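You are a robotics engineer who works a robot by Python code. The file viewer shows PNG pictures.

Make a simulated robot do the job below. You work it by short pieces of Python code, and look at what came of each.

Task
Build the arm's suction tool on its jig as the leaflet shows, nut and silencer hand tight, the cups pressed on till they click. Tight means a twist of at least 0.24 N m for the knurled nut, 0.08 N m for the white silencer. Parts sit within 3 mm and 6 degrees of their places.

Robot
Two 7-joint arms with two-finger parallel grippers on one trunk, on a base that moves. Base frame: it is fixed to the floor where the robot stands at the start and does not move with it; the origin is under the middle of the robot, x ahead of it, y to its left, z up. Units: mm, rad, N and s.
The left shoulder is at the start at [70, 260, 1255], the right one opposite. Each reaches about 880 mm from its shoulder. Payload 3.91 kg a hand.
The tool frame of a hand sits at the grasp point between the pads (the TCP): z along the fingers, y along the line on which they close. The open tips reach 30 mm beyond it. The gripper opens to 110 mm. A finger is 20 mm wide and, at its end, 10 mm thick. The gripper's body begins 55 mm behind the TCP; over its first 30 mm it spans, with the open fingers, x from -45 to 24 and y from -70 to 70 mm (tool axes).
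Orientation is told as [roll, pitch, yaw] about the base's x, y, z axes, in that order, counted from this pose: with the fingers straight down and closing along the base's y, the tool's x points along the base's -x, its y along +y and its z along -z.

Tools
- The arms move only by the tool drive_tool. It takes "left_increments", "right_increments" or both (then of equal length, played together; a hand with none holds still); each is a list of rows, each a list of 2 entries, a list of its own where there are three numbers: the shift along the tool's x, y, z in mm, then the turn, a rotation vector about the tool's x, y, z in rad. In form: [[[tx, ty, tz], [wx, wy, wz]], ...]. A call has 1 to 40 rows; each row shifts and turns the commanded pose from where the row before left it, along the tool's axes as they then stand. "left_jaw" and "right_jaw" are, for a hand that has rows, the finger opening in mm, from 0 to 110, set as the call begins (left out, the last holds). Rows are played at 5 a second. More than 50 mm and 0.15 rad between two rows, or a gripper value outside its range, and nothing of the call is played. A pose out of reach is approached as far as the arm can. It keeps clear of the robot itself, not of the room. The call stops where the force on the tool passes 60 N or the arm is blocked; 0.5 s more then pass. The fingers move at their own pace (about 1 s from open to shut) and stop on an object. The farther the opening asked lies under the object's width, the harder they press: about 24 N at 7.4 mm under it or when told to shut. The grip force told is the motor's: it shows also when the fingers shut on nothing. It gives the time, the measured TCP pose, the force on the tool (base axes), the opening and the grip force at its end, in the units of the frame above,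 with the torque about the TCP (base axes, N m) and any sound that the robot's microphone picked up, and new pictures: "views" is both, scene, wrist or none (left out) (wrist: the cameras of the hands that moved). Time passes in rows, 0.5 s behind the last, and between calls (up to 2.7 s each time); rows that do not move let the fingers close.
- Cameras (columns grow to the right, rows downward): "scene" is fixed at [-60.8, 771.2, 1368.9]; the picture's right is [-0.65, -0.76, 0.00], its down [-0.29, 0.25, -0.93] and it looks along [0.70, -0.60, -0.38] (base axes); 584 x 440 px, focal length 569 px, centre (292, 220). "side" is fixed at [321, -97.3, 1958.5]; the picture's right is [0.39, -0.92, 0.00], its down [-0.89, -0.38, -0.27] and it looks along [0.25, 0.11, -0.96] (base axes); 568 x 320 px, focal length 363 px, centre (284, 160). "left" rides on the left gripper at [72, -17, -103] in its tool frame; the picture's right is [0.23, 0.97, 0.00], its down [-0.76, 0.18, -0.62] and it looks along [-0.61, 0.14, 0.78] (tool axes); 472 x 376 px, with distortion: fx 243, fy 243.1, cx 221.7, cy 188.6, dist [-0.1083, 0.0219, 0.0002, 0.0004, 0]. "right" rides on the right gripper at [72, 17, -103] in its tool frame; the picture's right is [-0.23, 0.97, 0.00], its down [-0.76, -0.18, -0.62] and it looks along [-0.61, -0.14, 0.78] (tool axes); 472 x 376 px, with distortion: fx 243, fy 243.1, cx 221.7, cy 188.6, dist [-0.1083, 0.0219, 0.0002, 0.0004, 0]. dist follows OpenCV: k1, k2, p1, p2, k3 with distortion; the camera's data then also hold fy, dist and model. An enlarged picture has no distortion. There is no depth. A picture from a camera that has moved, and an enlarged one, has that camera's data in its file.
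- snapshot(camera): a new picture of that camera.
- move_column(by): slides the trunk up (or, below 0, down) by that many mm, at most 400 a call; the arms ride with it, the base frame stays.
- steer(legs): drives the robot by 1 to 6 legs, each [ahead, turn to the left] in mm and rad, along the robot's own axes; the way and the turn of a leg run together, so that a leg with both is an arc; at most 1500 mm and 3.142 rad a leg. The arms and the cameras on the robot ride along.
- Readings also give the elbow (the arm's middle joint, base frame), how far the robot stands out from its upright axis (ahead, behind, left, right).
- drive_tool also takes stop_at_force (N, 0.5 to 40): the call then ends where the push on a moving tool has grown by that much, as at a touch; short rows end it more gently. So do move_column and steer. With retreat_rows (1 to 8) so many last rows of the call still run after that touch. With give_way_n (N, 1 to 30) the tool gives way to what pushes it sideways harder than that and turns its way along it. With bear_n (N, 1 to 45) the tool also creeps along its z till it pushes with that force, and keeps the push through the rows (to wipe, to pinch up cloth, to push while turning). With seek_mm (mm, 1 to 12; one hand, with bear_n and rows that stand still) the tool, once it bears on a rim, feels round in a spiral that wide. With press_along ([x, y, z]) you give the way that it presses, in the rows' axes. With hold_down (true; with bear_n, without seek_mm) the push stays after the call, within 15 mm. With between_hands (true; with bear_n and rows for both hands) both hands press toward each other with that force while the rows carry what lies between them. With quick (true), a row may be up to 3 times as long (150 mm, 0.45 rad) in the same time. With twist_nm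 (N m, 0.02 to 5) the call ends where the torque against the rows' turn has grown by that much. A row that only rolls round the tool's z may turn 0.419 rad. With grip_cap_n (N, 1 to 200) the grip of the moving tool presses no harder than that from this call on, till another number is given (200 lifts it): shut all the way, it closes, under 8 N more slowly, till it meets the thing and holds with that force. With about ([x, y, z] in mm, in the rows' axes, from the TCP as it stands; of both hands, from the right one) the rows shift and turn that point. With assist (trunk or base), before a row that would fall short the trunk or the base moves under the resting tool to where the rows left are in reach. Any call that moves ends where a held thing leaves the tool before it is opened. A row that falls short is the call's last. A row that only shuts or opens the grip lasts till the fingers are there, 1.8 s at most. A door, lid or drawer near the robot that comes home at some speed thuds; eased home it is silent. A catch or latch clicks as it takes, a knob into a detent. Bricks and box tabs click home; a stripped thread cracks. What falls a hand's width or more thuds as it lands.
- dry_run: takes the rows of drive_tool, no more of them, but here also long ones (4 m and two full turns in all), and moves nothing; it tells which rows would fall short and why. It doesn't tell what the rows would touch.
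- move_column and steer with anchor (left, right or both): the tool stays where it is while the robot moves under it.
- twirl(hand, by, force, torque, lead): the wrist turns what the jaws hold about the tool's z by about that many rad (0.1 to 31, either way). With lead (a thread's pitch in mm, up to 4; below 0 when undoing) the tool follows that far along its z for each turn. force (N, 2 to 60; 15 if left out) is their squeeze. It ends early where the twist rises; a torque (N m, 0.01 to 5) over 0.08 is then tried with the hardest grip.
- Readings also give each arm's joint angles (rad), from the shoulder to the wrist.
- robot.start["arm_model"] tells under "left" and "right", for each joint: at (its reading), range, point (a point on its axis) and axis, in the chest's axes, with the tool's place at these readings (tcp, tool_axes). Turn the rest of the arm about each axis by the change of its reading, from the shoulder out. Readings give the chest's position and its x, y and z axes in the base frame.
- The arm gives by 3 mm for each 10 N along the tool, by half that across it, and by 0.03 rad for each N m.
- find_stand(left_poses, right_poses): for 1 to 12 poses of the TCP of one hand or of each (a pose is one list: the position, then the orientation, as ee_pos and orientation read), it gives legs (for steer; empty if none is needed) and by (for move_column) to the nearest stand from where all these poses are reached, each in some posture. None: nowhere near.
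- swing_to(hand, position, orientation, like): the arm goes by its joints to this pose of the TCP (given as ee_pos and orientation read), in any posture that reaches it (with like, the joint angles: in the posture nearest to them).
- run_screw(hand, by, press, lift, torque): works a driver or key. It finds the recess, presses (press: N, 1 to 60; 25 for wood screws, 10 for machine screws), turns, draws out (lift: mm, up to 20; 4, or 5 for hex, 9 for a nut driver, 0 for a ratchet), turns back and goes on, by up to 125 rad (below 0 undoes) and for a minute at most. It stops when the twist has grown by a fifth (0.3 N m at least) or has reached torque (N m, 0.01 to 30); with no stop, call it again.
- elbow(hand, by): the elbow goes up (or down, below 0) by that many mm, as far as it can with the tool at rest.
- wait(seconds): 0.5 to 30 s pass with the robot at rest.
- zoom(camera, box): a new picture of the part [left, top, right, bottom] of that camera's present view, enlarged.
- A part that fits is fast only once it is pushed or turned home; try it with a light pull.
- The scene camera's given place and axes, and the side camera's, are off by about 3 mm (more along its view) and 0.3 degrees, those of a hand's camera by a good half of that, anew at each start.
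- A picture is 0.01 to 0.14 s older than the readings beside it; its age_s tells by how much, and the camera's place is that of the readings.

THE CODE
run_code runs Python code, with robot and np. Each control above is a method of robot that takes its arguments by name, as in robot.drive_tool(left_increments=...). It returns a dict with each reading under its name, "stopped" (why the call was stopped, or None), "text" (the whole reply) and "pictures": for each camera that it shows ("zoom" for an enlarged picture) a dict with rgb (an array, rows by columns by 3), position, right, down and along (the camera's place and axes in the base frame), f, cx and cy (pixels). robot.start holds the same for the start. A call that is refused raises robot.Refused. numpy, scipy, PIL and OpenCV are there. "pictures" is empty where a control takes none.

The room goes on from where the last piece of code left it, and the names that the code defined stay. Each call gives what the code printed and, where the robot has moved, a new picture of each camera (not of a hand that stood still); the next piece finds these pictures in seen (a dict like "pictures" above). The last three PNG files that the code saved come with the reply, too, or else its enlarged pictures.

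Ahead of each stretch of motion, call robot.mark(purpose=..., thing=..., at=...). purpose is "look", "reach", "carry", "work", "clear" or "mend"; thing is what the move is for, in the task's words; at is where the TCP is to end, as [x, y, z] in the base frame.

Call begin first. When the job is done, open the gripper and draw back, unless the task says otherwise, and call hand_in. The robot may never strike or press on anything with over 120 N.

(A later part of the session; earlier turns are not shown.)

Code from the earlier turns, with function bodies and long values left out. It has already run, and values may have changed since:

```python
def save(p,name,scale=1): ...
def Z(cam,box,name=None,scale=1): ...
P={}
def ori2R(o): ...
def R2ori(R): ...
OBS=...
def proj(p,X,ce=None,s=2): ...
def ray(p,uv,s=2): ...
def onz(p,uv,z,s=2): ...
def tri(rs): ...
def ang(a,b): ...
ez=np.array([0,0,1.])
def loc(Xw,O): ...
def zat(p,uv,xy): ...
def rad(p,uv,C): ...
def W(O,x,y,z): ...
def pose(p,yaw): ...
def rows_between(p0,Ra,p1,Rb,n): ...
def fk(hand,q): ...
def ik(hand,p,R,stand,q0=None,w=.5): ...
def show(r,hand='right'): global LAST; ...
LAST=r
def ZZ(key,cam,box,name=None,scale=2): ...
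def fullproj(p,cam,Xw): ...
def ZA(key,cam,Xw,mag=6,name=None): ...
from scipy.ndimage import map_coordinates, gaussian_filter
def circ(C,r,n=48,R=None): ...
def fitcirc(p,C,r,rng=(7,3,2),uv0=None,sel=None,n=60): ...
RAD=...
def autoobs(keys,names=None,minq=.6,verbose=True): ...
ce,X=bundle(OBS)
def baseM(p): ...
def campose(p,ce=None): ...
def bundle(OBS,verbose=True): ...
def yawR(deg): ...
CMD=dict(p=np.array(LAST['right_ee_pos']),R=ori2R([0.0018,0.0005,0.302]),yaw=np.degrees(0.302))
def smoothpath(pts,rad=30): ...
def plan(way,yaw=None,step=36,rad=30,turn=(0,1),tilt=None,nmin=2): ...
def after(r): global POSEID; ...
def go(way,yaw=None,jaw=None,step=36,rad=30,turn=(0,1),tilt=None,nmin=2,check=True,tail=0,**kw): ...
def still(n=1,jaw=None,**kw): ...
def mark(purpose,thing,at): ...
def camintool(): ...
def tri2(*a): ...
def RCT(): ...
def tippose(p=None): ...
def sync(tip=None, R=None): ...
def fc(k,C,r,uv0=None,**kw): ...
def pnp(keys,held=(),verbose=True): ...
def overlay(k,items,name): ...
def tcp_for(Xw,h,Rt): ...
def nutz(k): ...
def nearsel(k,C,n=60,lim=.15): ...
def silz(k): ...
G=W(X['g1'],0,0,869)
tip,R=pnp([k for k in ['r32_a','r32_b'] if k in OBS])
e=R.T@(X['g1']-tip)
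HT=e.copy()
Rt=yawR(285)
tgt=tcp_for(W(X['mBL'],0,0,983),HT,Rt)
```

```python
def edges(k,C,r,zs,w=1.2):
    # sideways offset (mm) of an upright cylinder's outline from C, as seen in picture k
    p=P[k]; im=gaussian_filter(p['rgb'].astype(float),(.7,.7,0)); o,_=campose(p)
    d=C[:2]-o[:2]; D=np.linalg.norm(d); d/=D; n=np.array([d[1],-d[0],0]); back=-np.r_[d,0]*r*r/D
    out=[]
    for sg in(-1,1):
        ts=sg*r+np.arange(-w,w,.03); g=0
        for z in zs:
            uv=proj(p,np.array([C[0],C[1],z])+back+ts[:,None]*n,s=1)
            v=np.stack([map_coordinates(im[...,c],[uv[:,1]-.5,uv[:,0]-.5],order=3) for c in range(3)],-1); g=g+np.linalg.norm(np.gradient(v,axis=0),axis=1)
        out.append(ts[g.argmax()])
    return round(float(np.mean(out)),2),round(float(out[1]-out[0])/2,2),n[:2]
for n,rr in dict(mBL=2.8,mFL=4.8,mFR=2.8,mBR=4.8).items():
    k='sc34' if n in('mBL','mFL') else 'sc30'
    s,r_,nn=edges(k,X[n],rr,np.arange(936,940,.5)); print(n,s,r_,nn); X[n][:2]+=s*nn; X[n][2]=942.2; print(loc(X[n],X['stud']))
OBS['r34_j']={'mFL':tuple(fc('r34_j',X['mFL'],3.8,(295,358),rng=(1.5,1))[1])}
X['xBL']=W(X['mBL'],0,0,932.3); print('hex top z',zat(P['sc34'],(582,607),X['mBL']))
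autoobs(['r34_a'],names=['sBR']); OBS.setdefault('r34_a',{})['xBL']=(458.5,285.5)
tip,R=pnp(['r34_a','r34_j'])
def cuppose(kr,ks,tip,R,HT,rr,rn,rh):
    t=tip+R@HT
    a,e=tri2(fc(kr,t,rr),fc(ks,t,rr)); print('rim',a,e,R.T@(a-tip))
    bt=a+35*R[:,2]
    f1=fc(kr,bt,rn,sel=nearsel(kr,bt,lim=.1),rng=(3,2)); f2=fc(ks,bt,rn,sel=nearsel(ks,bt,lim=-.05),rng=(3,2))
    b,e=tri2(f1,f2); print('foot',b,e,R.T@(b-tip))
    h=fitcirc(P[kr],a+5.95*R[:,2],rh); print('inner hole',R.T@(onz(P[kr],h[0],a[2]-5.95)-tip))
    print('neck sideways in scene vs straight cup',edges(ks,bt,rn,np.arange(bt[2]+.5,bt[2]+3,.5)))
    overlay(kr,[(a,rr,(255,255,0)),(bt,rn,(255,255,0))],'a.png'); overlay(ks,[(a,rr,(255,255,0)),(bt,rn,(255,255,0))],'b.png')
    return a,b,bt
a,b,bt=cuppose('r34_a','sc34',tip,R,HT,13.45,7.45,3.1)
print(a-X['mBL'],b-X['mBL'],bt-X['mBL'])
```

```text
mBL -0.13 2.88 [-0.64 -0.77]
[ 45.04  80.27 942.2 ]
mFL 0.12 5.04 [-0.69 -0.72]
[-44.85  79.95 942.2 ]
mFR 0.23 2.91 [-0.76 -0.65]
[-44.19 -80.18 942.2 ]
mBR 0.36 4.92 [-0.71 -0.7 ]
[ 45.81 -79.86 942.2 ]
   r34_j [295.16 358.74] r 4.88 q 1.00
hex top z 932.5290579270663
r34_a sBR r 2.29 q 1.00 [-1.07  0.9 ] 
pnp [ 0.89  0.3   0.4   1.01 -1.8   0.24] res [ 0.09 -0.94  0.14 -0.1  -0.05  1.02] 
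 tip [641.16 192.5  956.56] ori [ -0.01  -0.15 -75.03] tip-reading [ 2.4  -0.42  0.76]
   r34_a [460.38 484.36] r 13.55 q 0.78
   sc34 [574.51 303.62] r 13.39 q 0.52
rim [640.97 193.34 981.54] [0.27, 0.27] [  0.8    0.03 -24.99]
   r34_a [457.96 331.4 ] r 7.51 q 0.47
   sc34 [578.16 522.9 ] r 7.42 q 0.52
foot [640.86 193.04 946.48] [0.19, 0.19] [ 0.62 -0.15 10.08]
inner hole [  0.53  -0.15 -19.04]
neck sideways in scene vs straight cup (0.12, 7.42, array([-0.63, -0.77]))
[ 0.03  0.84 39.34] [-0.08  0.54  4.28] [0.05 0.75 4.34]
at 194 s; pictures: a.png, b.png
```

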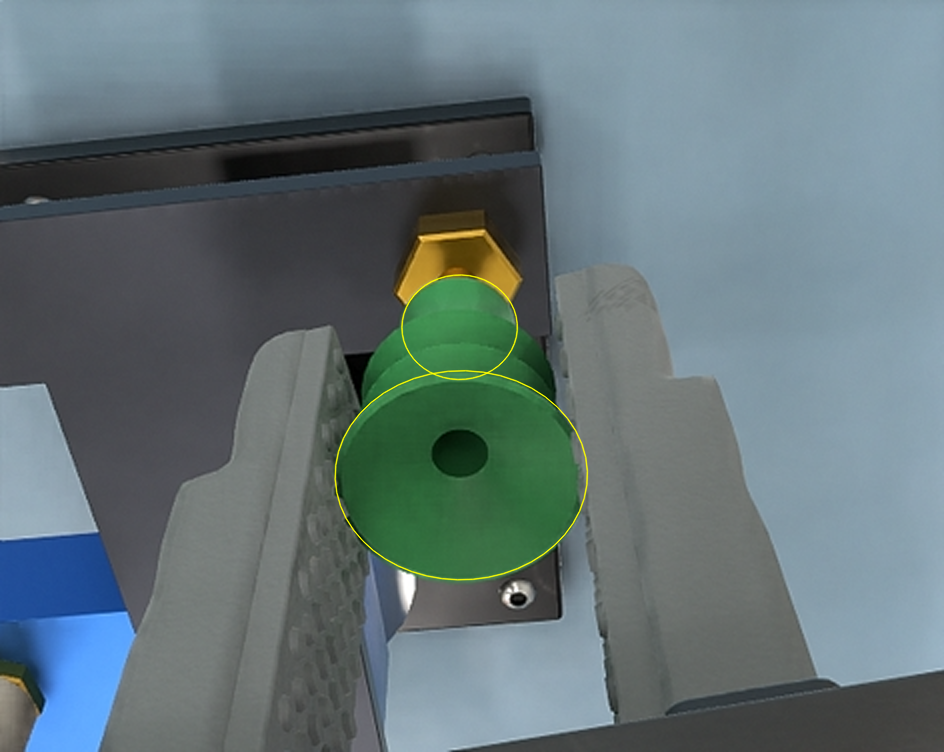

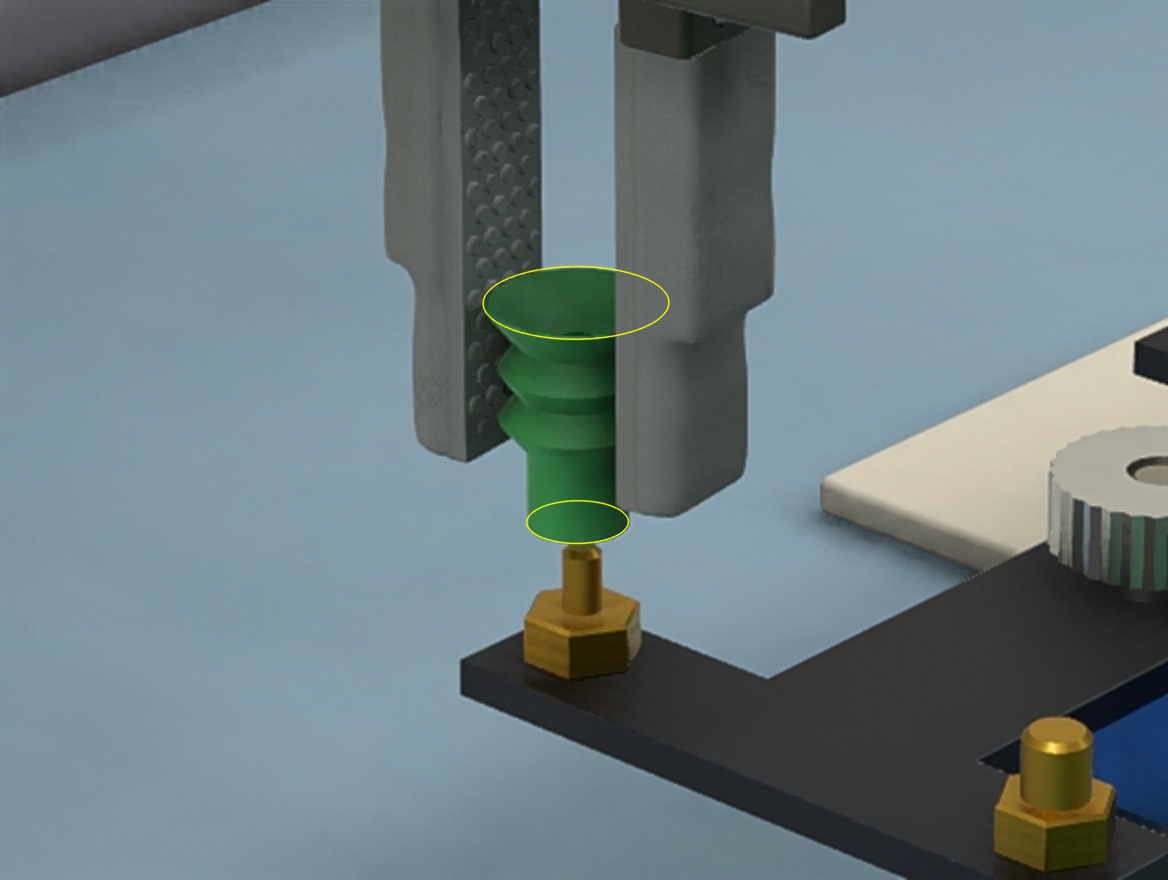

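```python
HE=R.T@(b-tip); sync(tip,R); Rt=yawR(285); ZOFF=CMD['p'][2]-LAST['right_ee_pos'][2]
t1=tcp_for(W(X['mBL'],0,0,945),HE,Rt); t2=tcp_for(W(X['mBL'],0,0,931.5),HE,Rt)
mark('carry','green cup',t2)
r=go([t1,t2],yaw=285,step=1.5,rad=1,stop_at_force=4)
def footz(r): return r['right_ee_pos'][2]+ZOFF-30-HE[2]
print('foot z',footz(r))
ZZ('r35_a','right',[135,80,315,223],'a.png'); ZA('sc35','scene',W(X['mBL'],0,0,960),name='b.png');
```

```text
tip [641.16 192.5  956.56] ori [ -0.01  -0.15 -75.03]
13 rows; cmd [641.25 191.94 971.58] 285
t 196.2 stopped: stopped in row 9 (right hand): the force on the tool changed by as much as was asked; the commanded pose now lies on the row's line, as far along as the tool got
 pos [640.5 192.6 978.5] ori deg [ -0.11  -0.11 -75.23] F [-0.8, 0.0, 0.2] T [0.04, 0.03, 0.03] gap 25.3 grip 24.4
 q [1.878, -0.138, -2.149, 1.468, -0.981, 0.365, -1.473] chest [148.2, 22.8, 1255.2]
   right joints allow a turn about the tool's z of : [4.538, -1.745]
   stopped in row 9 (right hand) : the force on the tool changed by as much as was asked; the commanded pose now lies on the row's line, as far along as the tool got
foot z 939.1794776603389
at 196 s; pictures: scene, right, side, a.png, b.png
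```

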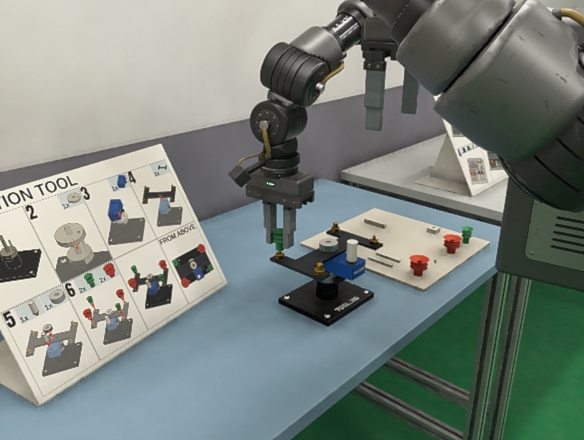

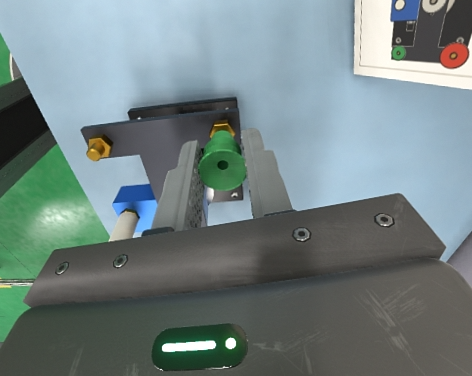

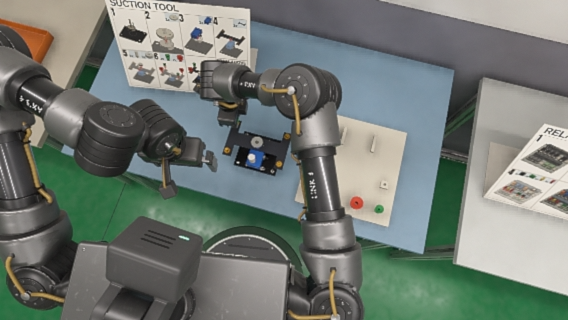

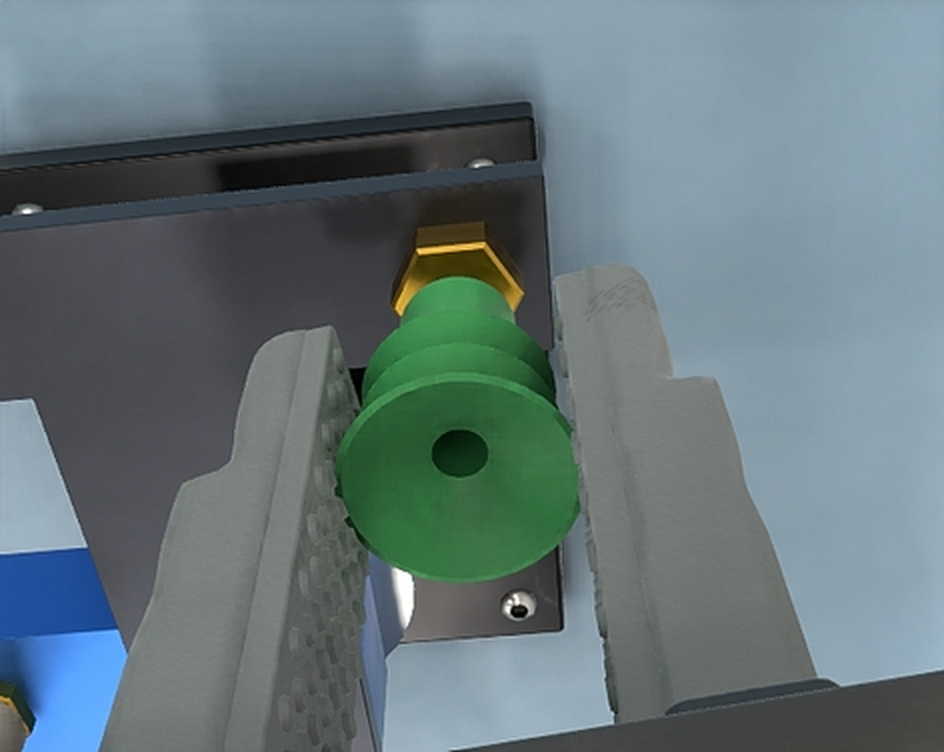

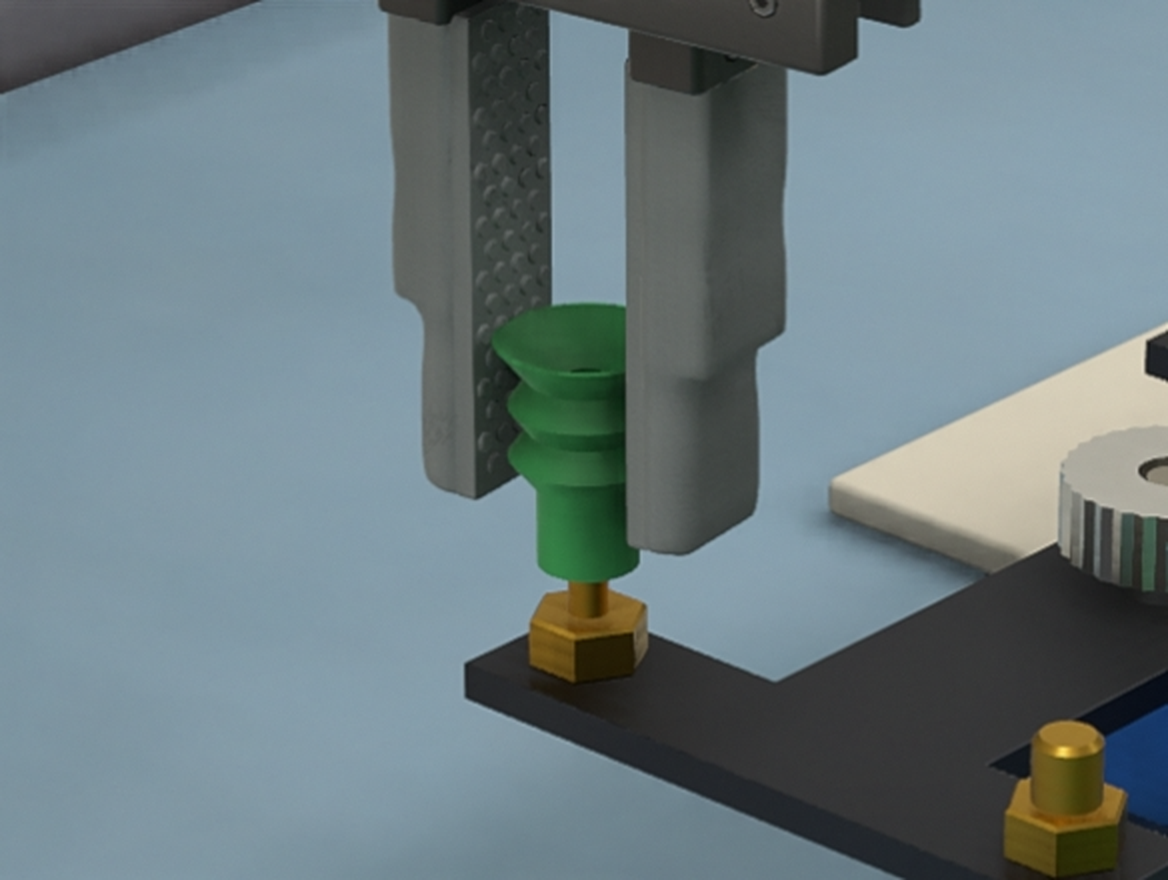

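```python
def along(d,n,**kw): return after(robot.drive_tool(right_increments=[[[0,0,d],[0,0,0]]]*n,**kw))
mark('work','green cup',W(t2,0,0,972.4))
r=along(1.0,14,stop_at_force=24); print('foot z',footz(r))
ZZ('r36_a','right',[135,80,315,223],'a.png'); ZA('sc36','scene',W(X['mBL'],0,0,960),name='b.png');
```

```text
t 199.2 stopped: None
 pos [640.1 193.4 970.7] ori deg [  0.17  -0.17 -75.11] F [0.8, -0.6, 11.8] T [-0.03, -0.01, 0.06] gap 25.3 grip 23.7
 q [1.861, -0.141, -2.155, 1.459, -0.976, 0.351, -1.477] chest [147.5, 20.8, 1255.7]
   right joints allow a turn about the tool's z of : [4.712, -1.745]
   heard : snap
foot z 931.3794776603389
at 199 s; pictures: scene, right, side, a.png, b.png
```

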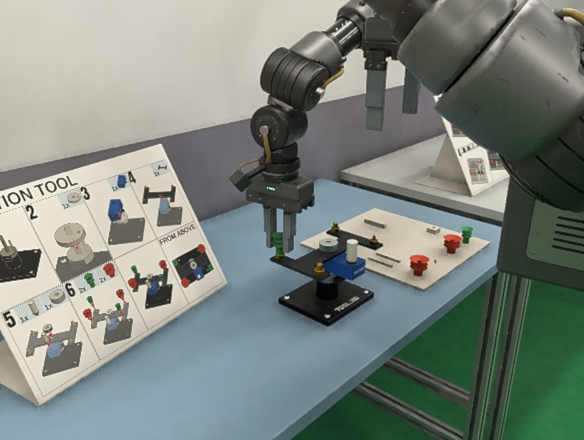

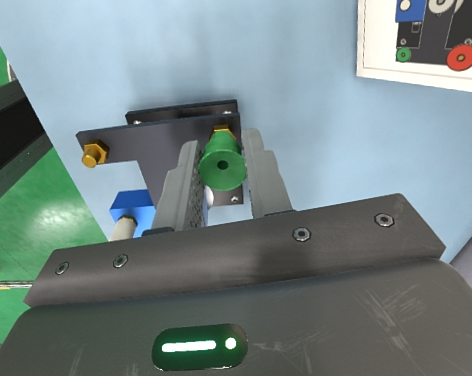

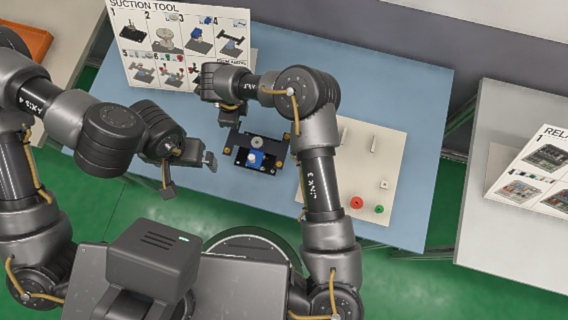

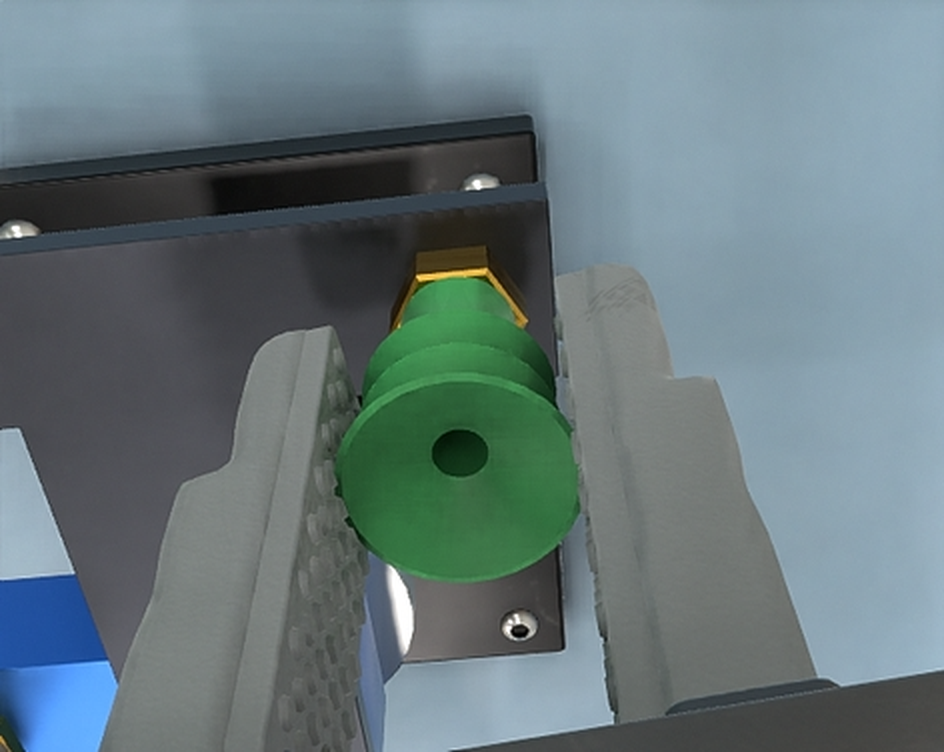

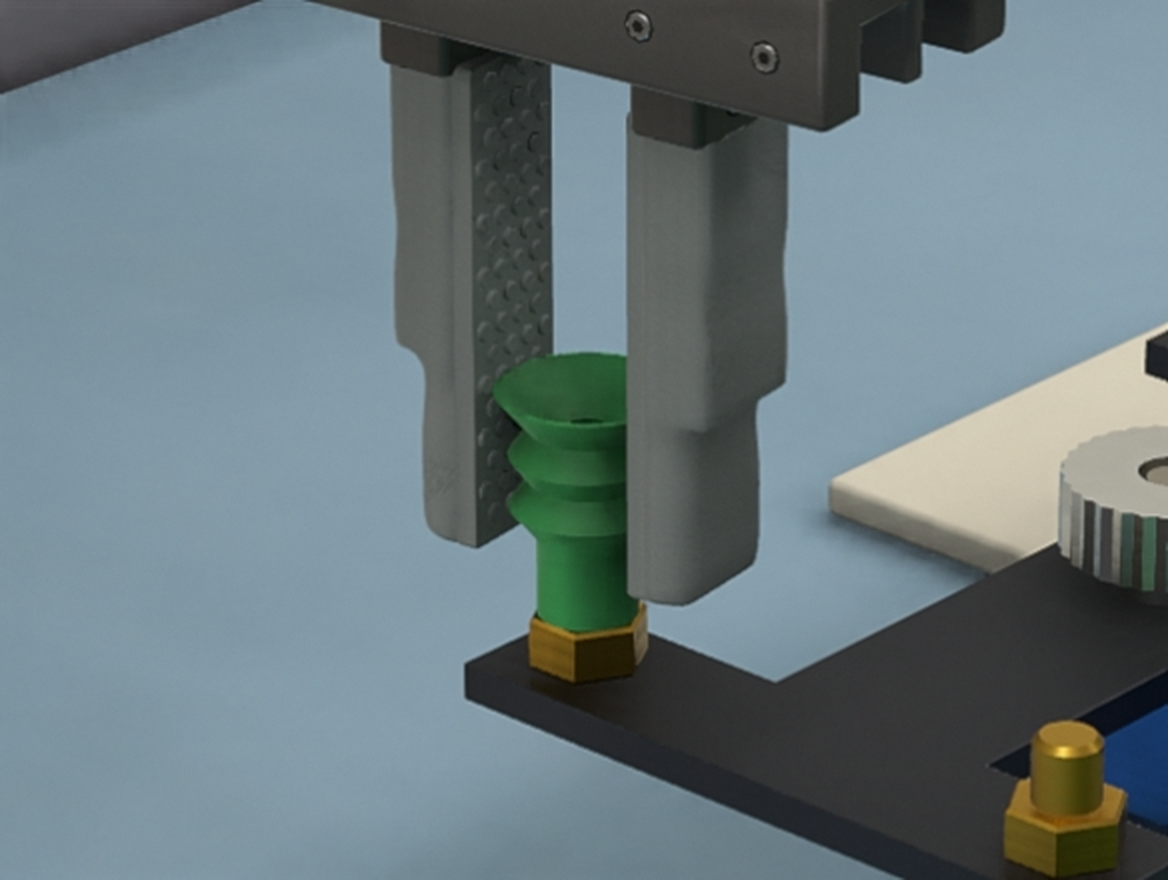

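```python
def pull(d):
    n=4; return after(robot.drive_tool(right_increments=[[[0,0,-d/n],[0,0,0]]]*n+[[[0,0,0],[0,0,0]]]*2))
def rimz(k,C,rr):
    best=None
    for z in np.arange(965,978,1.5):
        f=fitcirc(P[k],W(C,0,0,z),rr,rng=(3,2))
        if f is not None and abs(f[1]-rr)<.4 and (best is None or f[2]>best[2]): best=f
    return (np.array(rad(P[k],best[0],C)),np.array(best[1:3])) if best else None
print(rimz('sc36',X['mBL'],13.45))
mark('work','green cup',W(t2,0,0,972.6))
r=pull(7.0); print('foot z',footz(r))
ZA('sc37','scene',W(X['mBL'],0,0,960),name='b.png'); print(rimz('sc37',X['mBL'],13.45))
```

```text
(array([  0.17, 968.04]), array([13.35,  0.57]))
t 200.5 stopped: None
 pos [640.1 193.4 970.7] ori deg [  0.06  -0.17 -75.11] F [-0.9, -0.6, -4.5] T [0.04, -0.11, 0.0] gap 25.3 grip 24.0
 q [1.862, -0.14, -2.154, 1.466, -0.977, 0.347, -1.471] chest [147.7, 22.3, 1255.7]
   left_mean force : [0.07, -0.02, -0.29]
   right_mean force : [-0.74, -0.31, -3.53]
   right joints allow a turn about the tool's z of : [4.712, -1.745]
foot z 931.3794776603389
(array([ -0.26, 968.14]), array([13.17,  0.6 ]))
at 201 s; pictures: scene, side, b.png
```

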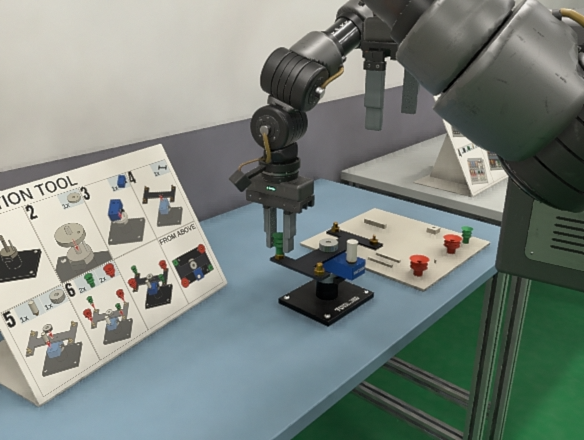

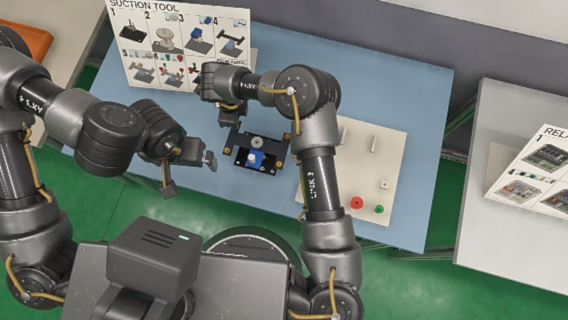

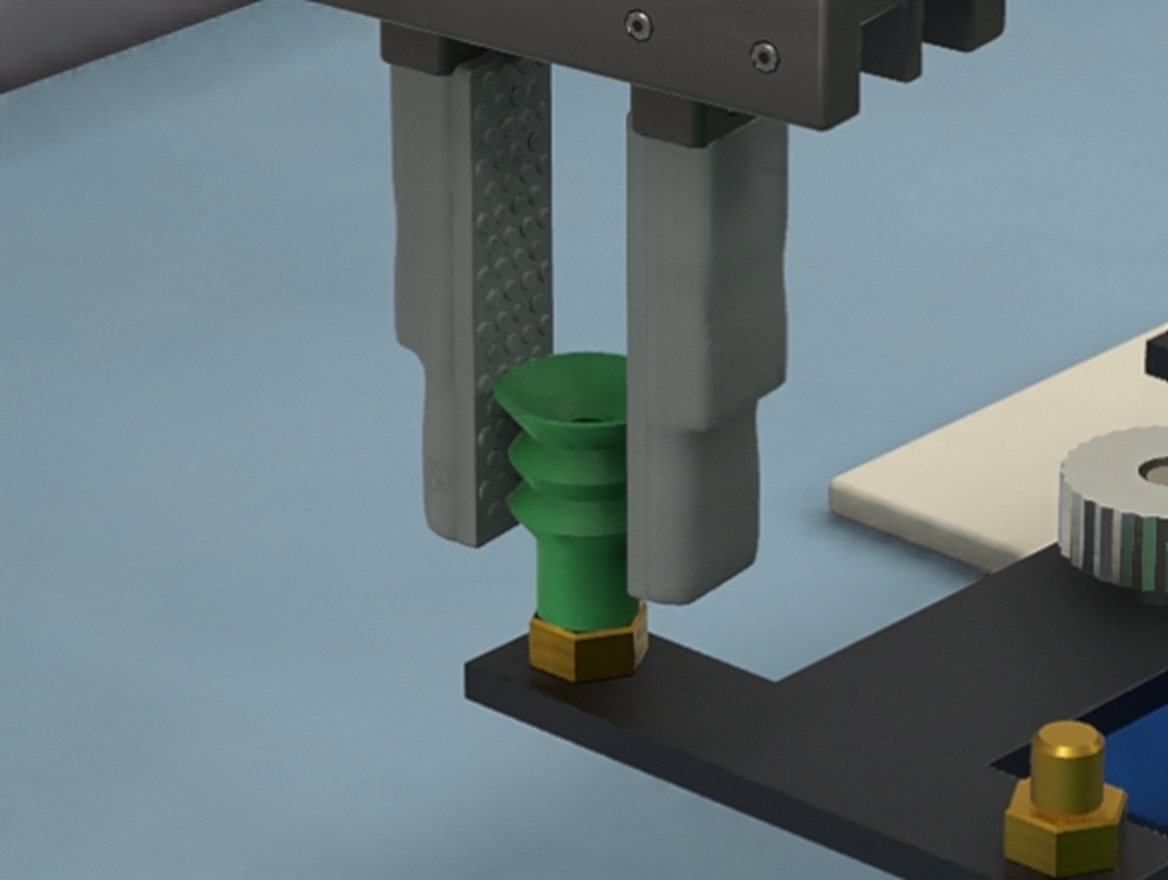

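```python
def resync():
    Rr=ori2R(LAST['right_orientation']); sync(np.array(LAST['right_ee_pos'])+30*Rr[:,2]+[1.5,-.7,1.4],Rr)
def hover_check(n,tag):
    ZZ(tag+'a','right',[125,40,325,200],'a.png'); ZA(tag+'s','scene',X[n]+10*ez,name='b.png')
    print('scene',fitcirc(P[tag+'s'],X[n],RAD[n]))
    autoobs([tag+'a'],names=[n,n+'h']); tip,R=pnp([tag+'a']); print(R.T@(X[n]-tip)); return tip,R
RAD.update(r1=20,r2=20,g1=13.5,g2=13.5,r1h=5.1,r2h=5.1,g2h=3.1)
mark('clear','green cup',W(X['mBL'],0,0,1020))
r=still(1,jaw=55); resync()
G=W(X['r1'],0,0,905)
mark('reach','red cup',W(G,0,0,869))
r=go([W(CMD['p'],0,0,1040),W(G,0,0,1010),G],yaw=285,rad=[36,60],step=34)
tip,R=hover_check('r1','h38'); ZZ('sc38j','scene',[255,195,402,305],'c.png'); print(rimz('sc38j',X['mBL'],13.45))
```

```text
t 201.7 stopped: None
 pos [640.5 193.5 970.7] ori deg [  0.06  -0.17 -75.11] F [0.9, 0.2, 0.5] T [-0.03, 0.0, 0.0] gap 55.4 grip 0.1
 q [1.862, -0.14, -2.154, 1.464, -0.977, 0.349, -1.473] chest [147.5, 22.3, 1255.8]
   left_mean force : [0.01, -0.23, 0.11]
   right_mean force : [-0.71, -0.48, -0.08]
   right joints allow a turn about the tool's z of : [4.712, -1.745]
tip [642.05 192.72 942.1 ] ori [  0.06  -0.17 -75.11]
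16 rows; cmd [552.22 -96.28 905.  ] 285
t 205.4 stopped: None
 pos [549.4 -96.8 905.6] ori deg [  0.06  -0.23 -75.11] F [0.0, 0.5, 0.3] T [-0.03, -0.04, 0.01] gap 55.4 grip 0.0
 q [1.719, 0.525, -2.222, 2.384, -1.065, -0.309, -1.363] chest [147.5, 22.4, 1255.6]
   right joints allow a turn about the tool's z of : [4.363, -1.571]
scene (array([578.21, 493.34]), np.float64(19.90307361071838), np.float64(0.9833333333333333), array([ 0.3 , -0.22]))
h38a r1 r 20.12 q 0.93 [-9.81 -6.35] 
h38a r1h r 5.15 q 1.00 [-9.54 -6.07] 
pnp [ 1.36  0.89  0.17 -0.09  0.49  0.43] res [0.14 0.16 0.12 0.  ] 
 tip [550.93 -96.89 877.82] ori [  0.04  -0.25 -75.09] tip-reading [1.47 0.02 2.21]
[ 0.32  1.39 14.38]
(array([ -0.04, 967.54]), array([13.37,  0.98]))
at 205 s; pictures: scene, right, side, a.png, b.png, c.png
```

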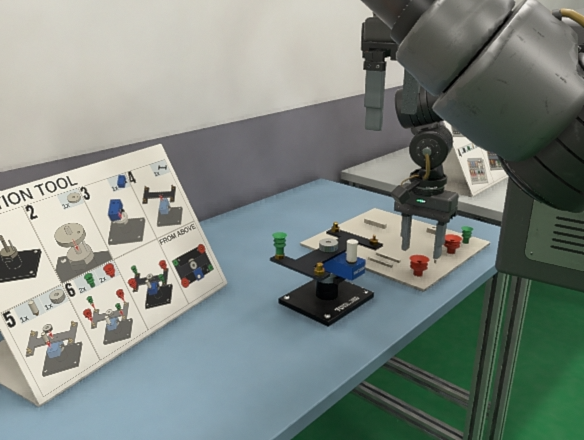

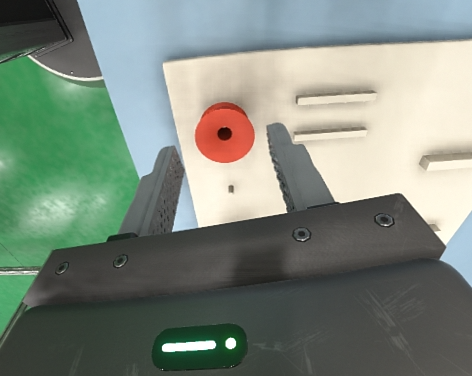

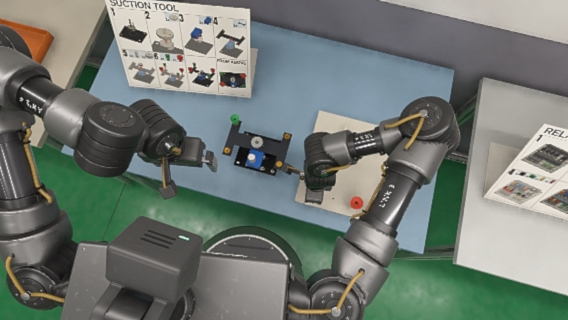

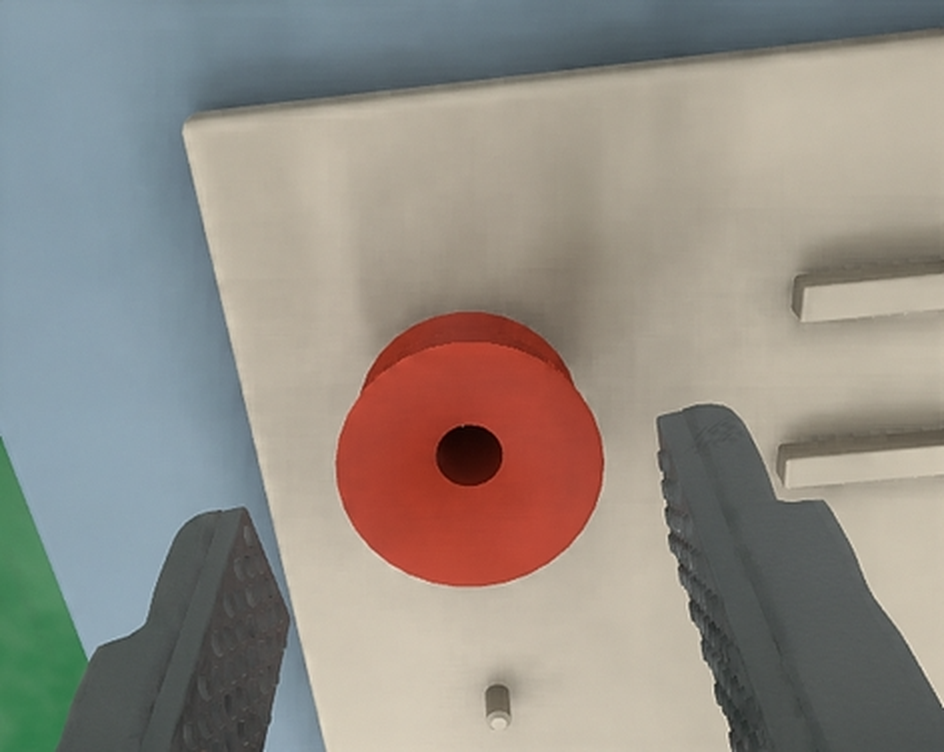

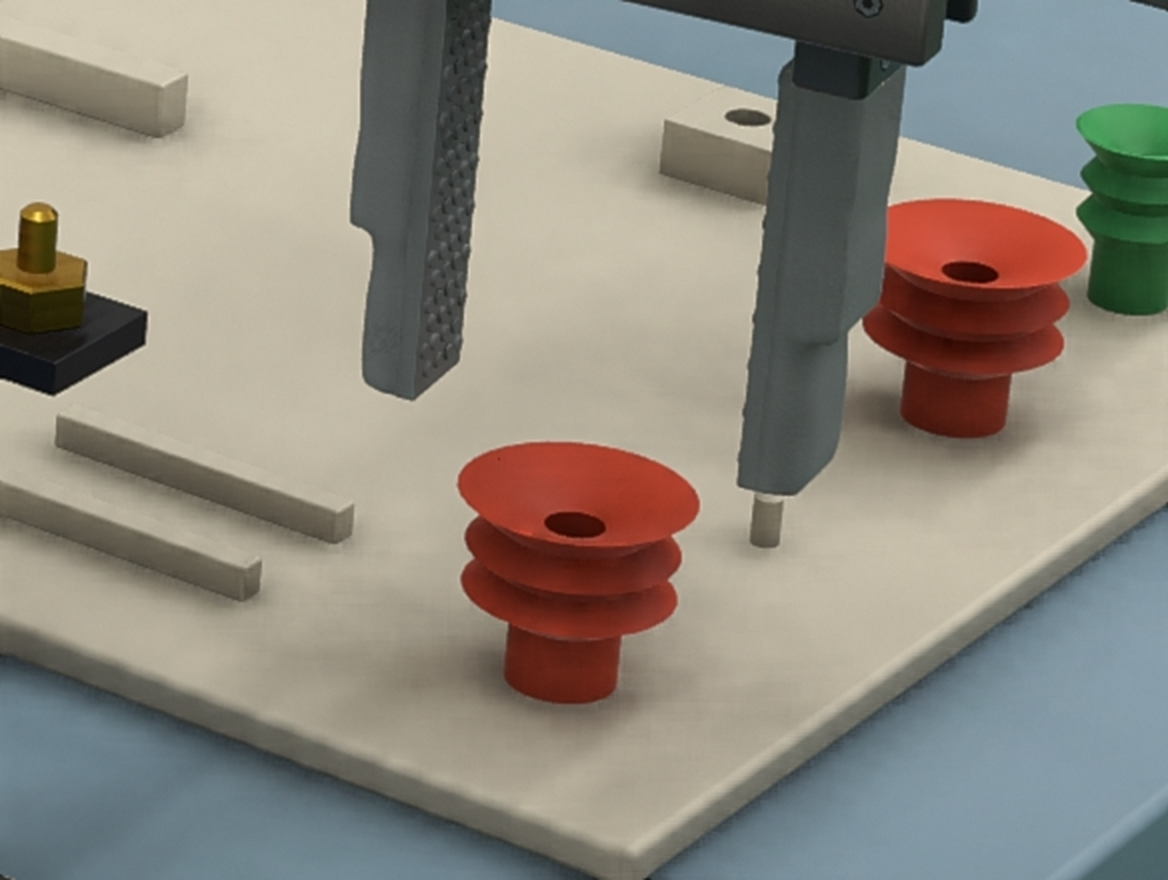

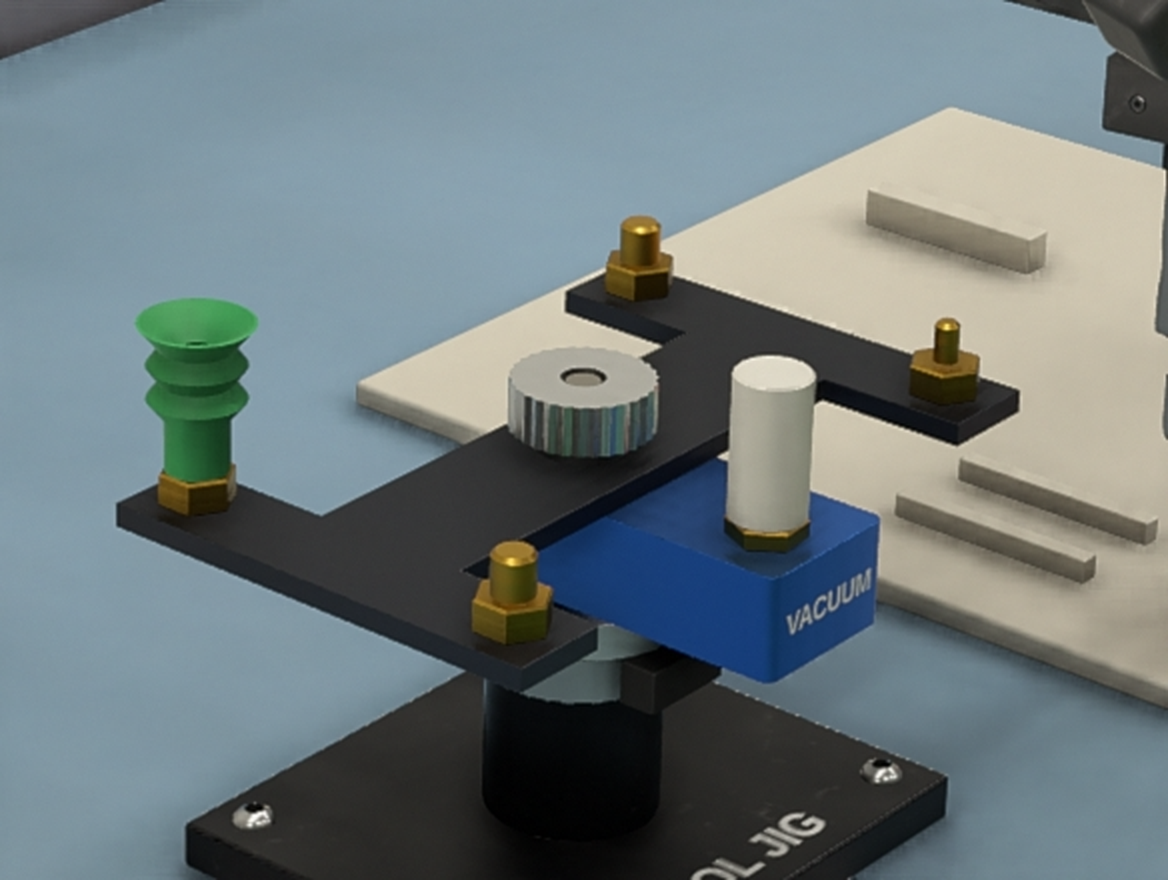

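```python
o,_=campose(P['r32_a']); print(o)
for uv in [(398,162),(268,35),(283,85),(488,75)]: print(rad(P['sc33'],uv,o))
o,_=campose(P['h38a']); print(o, X['mFR'])
ZA('tmp','scene',o-50*ez,mag=4,name='a.png'); ZA('tmp2','side',o,mag=6,name='b.png');
```

```text
[557.59 -91.45 972.29]
(np.float64(-0.1297352195798597), np.float64(961.1258228290959))
(np.float64(-22.29429678702451), np.float64(981.0803544362379))
(np.float64(-19.256956690967293), np.float64(972.7314180362973))
(np.float64(12.55221799833031), np.float64(977.3396671571776))
[ 547.55  -21.52 1011.14] [573.12  21.9  942.2 ]
at 205 s; pictures: a.png, b.png
```

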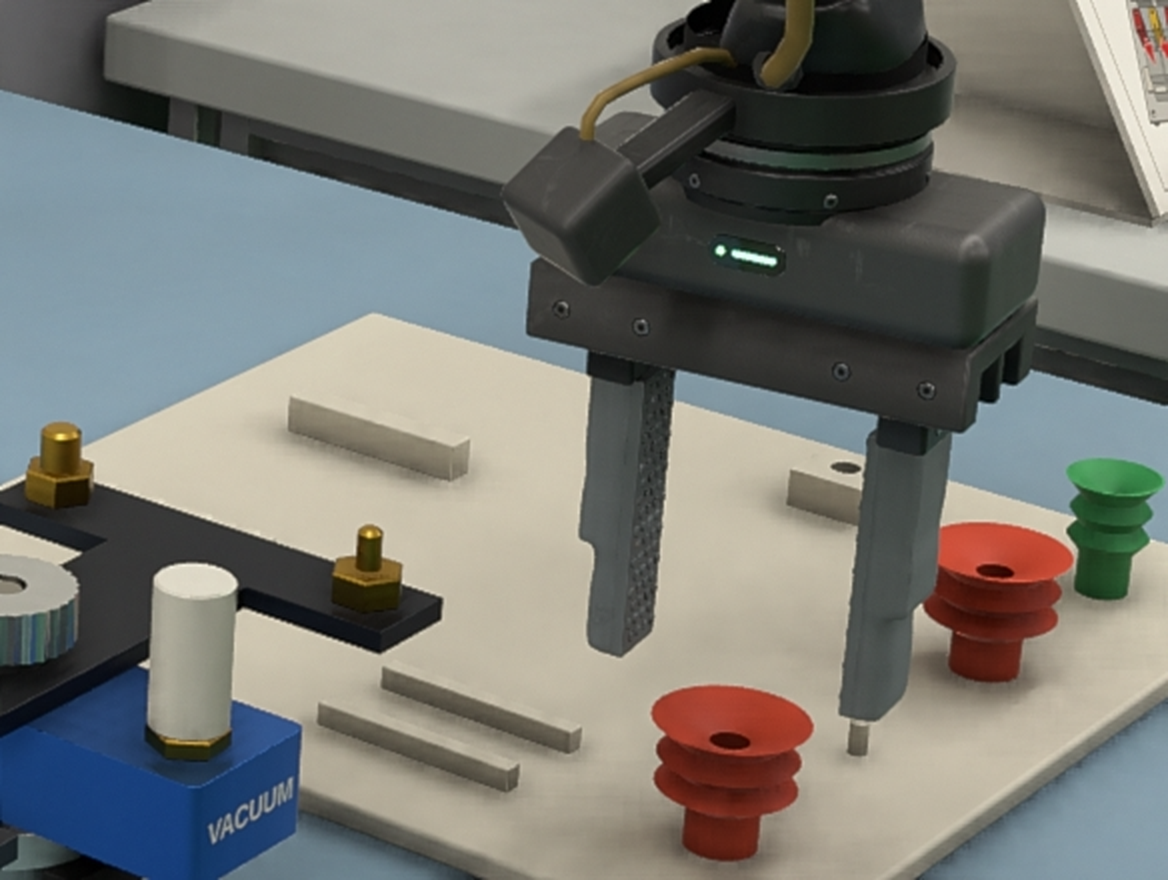

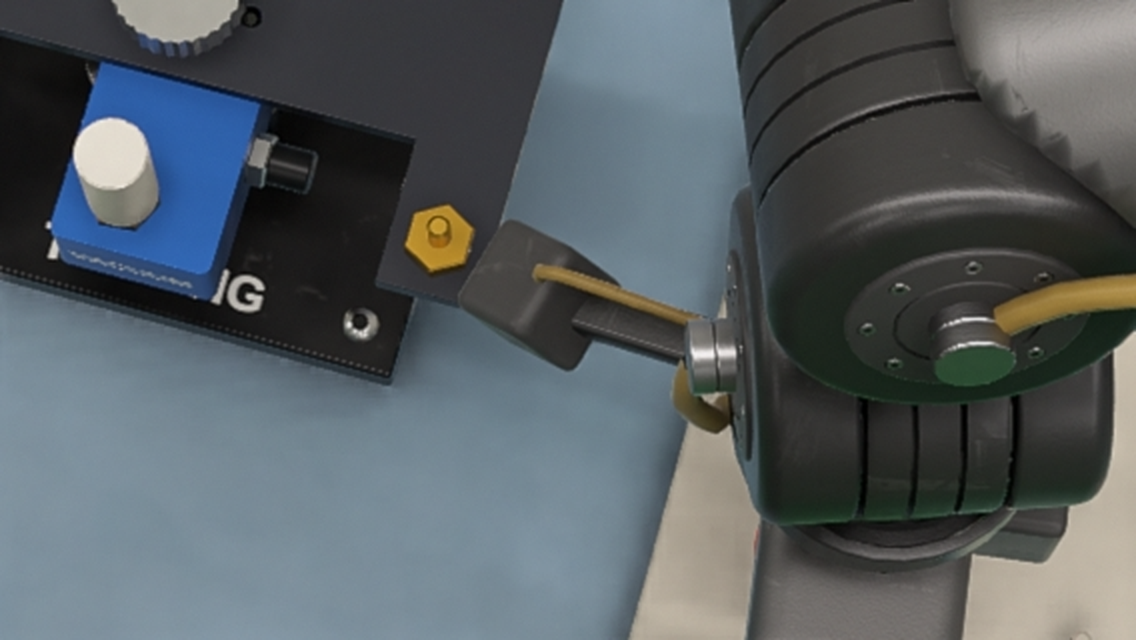

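```python
def take_cup(n,thing,tag,tip,R,yaw=285):
    sync(tip,R); G=W(X[n],0,0,869.5); mark('reach',thing,G)
    r=go([G],yaw=yaw,step=9)
    ZZ(tag+'a','right',[125,70,325,230]); autoobs([tag+'a'],names=[n,n+'h'])
    tip,R=pnp([tag+'a']); e=R.T@(X[n]-tip); print(e)
    assert np.linalg.norm(e[:2])<2
    r=still(1,jaw=0); assert abs(r['right_finger_gap']-2*RAD[n]+1.7)<1.5
    e[1]=0; sync(tip,R); return e
def carry_cup(m,thing,tag,HT,yaw=285,zt=1025):
    tgt=tcp_for(W(X[m],0,0,983),HT,yawR(yaw)); mark('carry',thing,W(tgt,0,0,981))
    r=go([W(CMD['p'],0,0,zt),W(tgt,0,0,zt),tgt],yaw=yaw,rad=[60,35],step=32)
    ZZ(tag+'a','right',[125,70,325,230],'a.png'); ZA(tag+'s','scene',W(X[m],0,0,960),name='b.png')
HT=take_cup('r1','red cup','t39',tip,R)
carry_cup('mFL','red cup','c40',HT,zt=1020)
```

```text
tip [550.93 -96.89 877.82] ori [  0.04  -0.25 -75.09]
7 rows; cmd [552.22 -96.28 869.5 ] 285
t 207.1 stopped: None
 pos [552.2 -95.4 866.6] ori deg [ -0.23   0.29 -74.66] F [-0.6, 0.4, -0.7] T [0.01, 0.0, 0.02] gap 55.4 grip 0.1
 q [1.578, 0.555, -2.176, 2.295, -1.086, -0.377, -1.463] chest [147.4, 21.9, 1255.5]
   right joints allow a turn about the tool's z of : [4.363, -1.571]
t39a r1 r 19.98 q 0.97 [-6.34 -7.44] 
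t39a r1h r 5.13 q 1.00 [-5.94 -7.21] 
pnp [ 0.8   0.87  0.07 -0.09 -0.44  0.16] res [ 0.17  0.06 -0.05  0.07] 
 tip [553.08 -96.72 838.29] ori [ -0.19   0.26 -74.61] tip-reading [ 1.03 -1.43  1.69]
[  0.76  -0.8  -25.13]
t 208.1 stopped: None
 pos [552.4 -95.4 866.3] ori deg [ -0.29   0.29 -74.66] F [0.0, -0.4, -0.4] T [-0.02, 0.03, -0.03] gap 38.2 grip 24.2
 q [1.578, 0.557, -2.176, 2.293, -1.084, -0.375, -1.466] chest [147.5, 22.1, 1255.5]
   left_mean force : [0.19, -0.16, -0.16]
   right_mean force : [0.06, -0.17, 0.04]
   right joints allow a turn about the tool's z of : [4.363, -1.571]
tip [553.08 -96.72 838.29] ori [ -0.19   0.26 -74.61]
16 rows; cmd [552.04 179.88 987.87] 285
t 211.8 stopped: None
 pos [551.9 181.  985.7] ori deg [ -0.23   0.34 -75.23] F [0.0, -0.1, 0.7] T [0.01, 0.03, -0.04] gap 38.2 grip 23.9
 q [1.855, -0.112, -1.96, 1.768, -1.1, 0.197, -1.225] chest [147.5, 22.2, 1255.3]
   right joints allow a turn about the tool's z of : [4.189, -1.92]
at 212 s; pictures: scene, right, side, a.png, b.png
```

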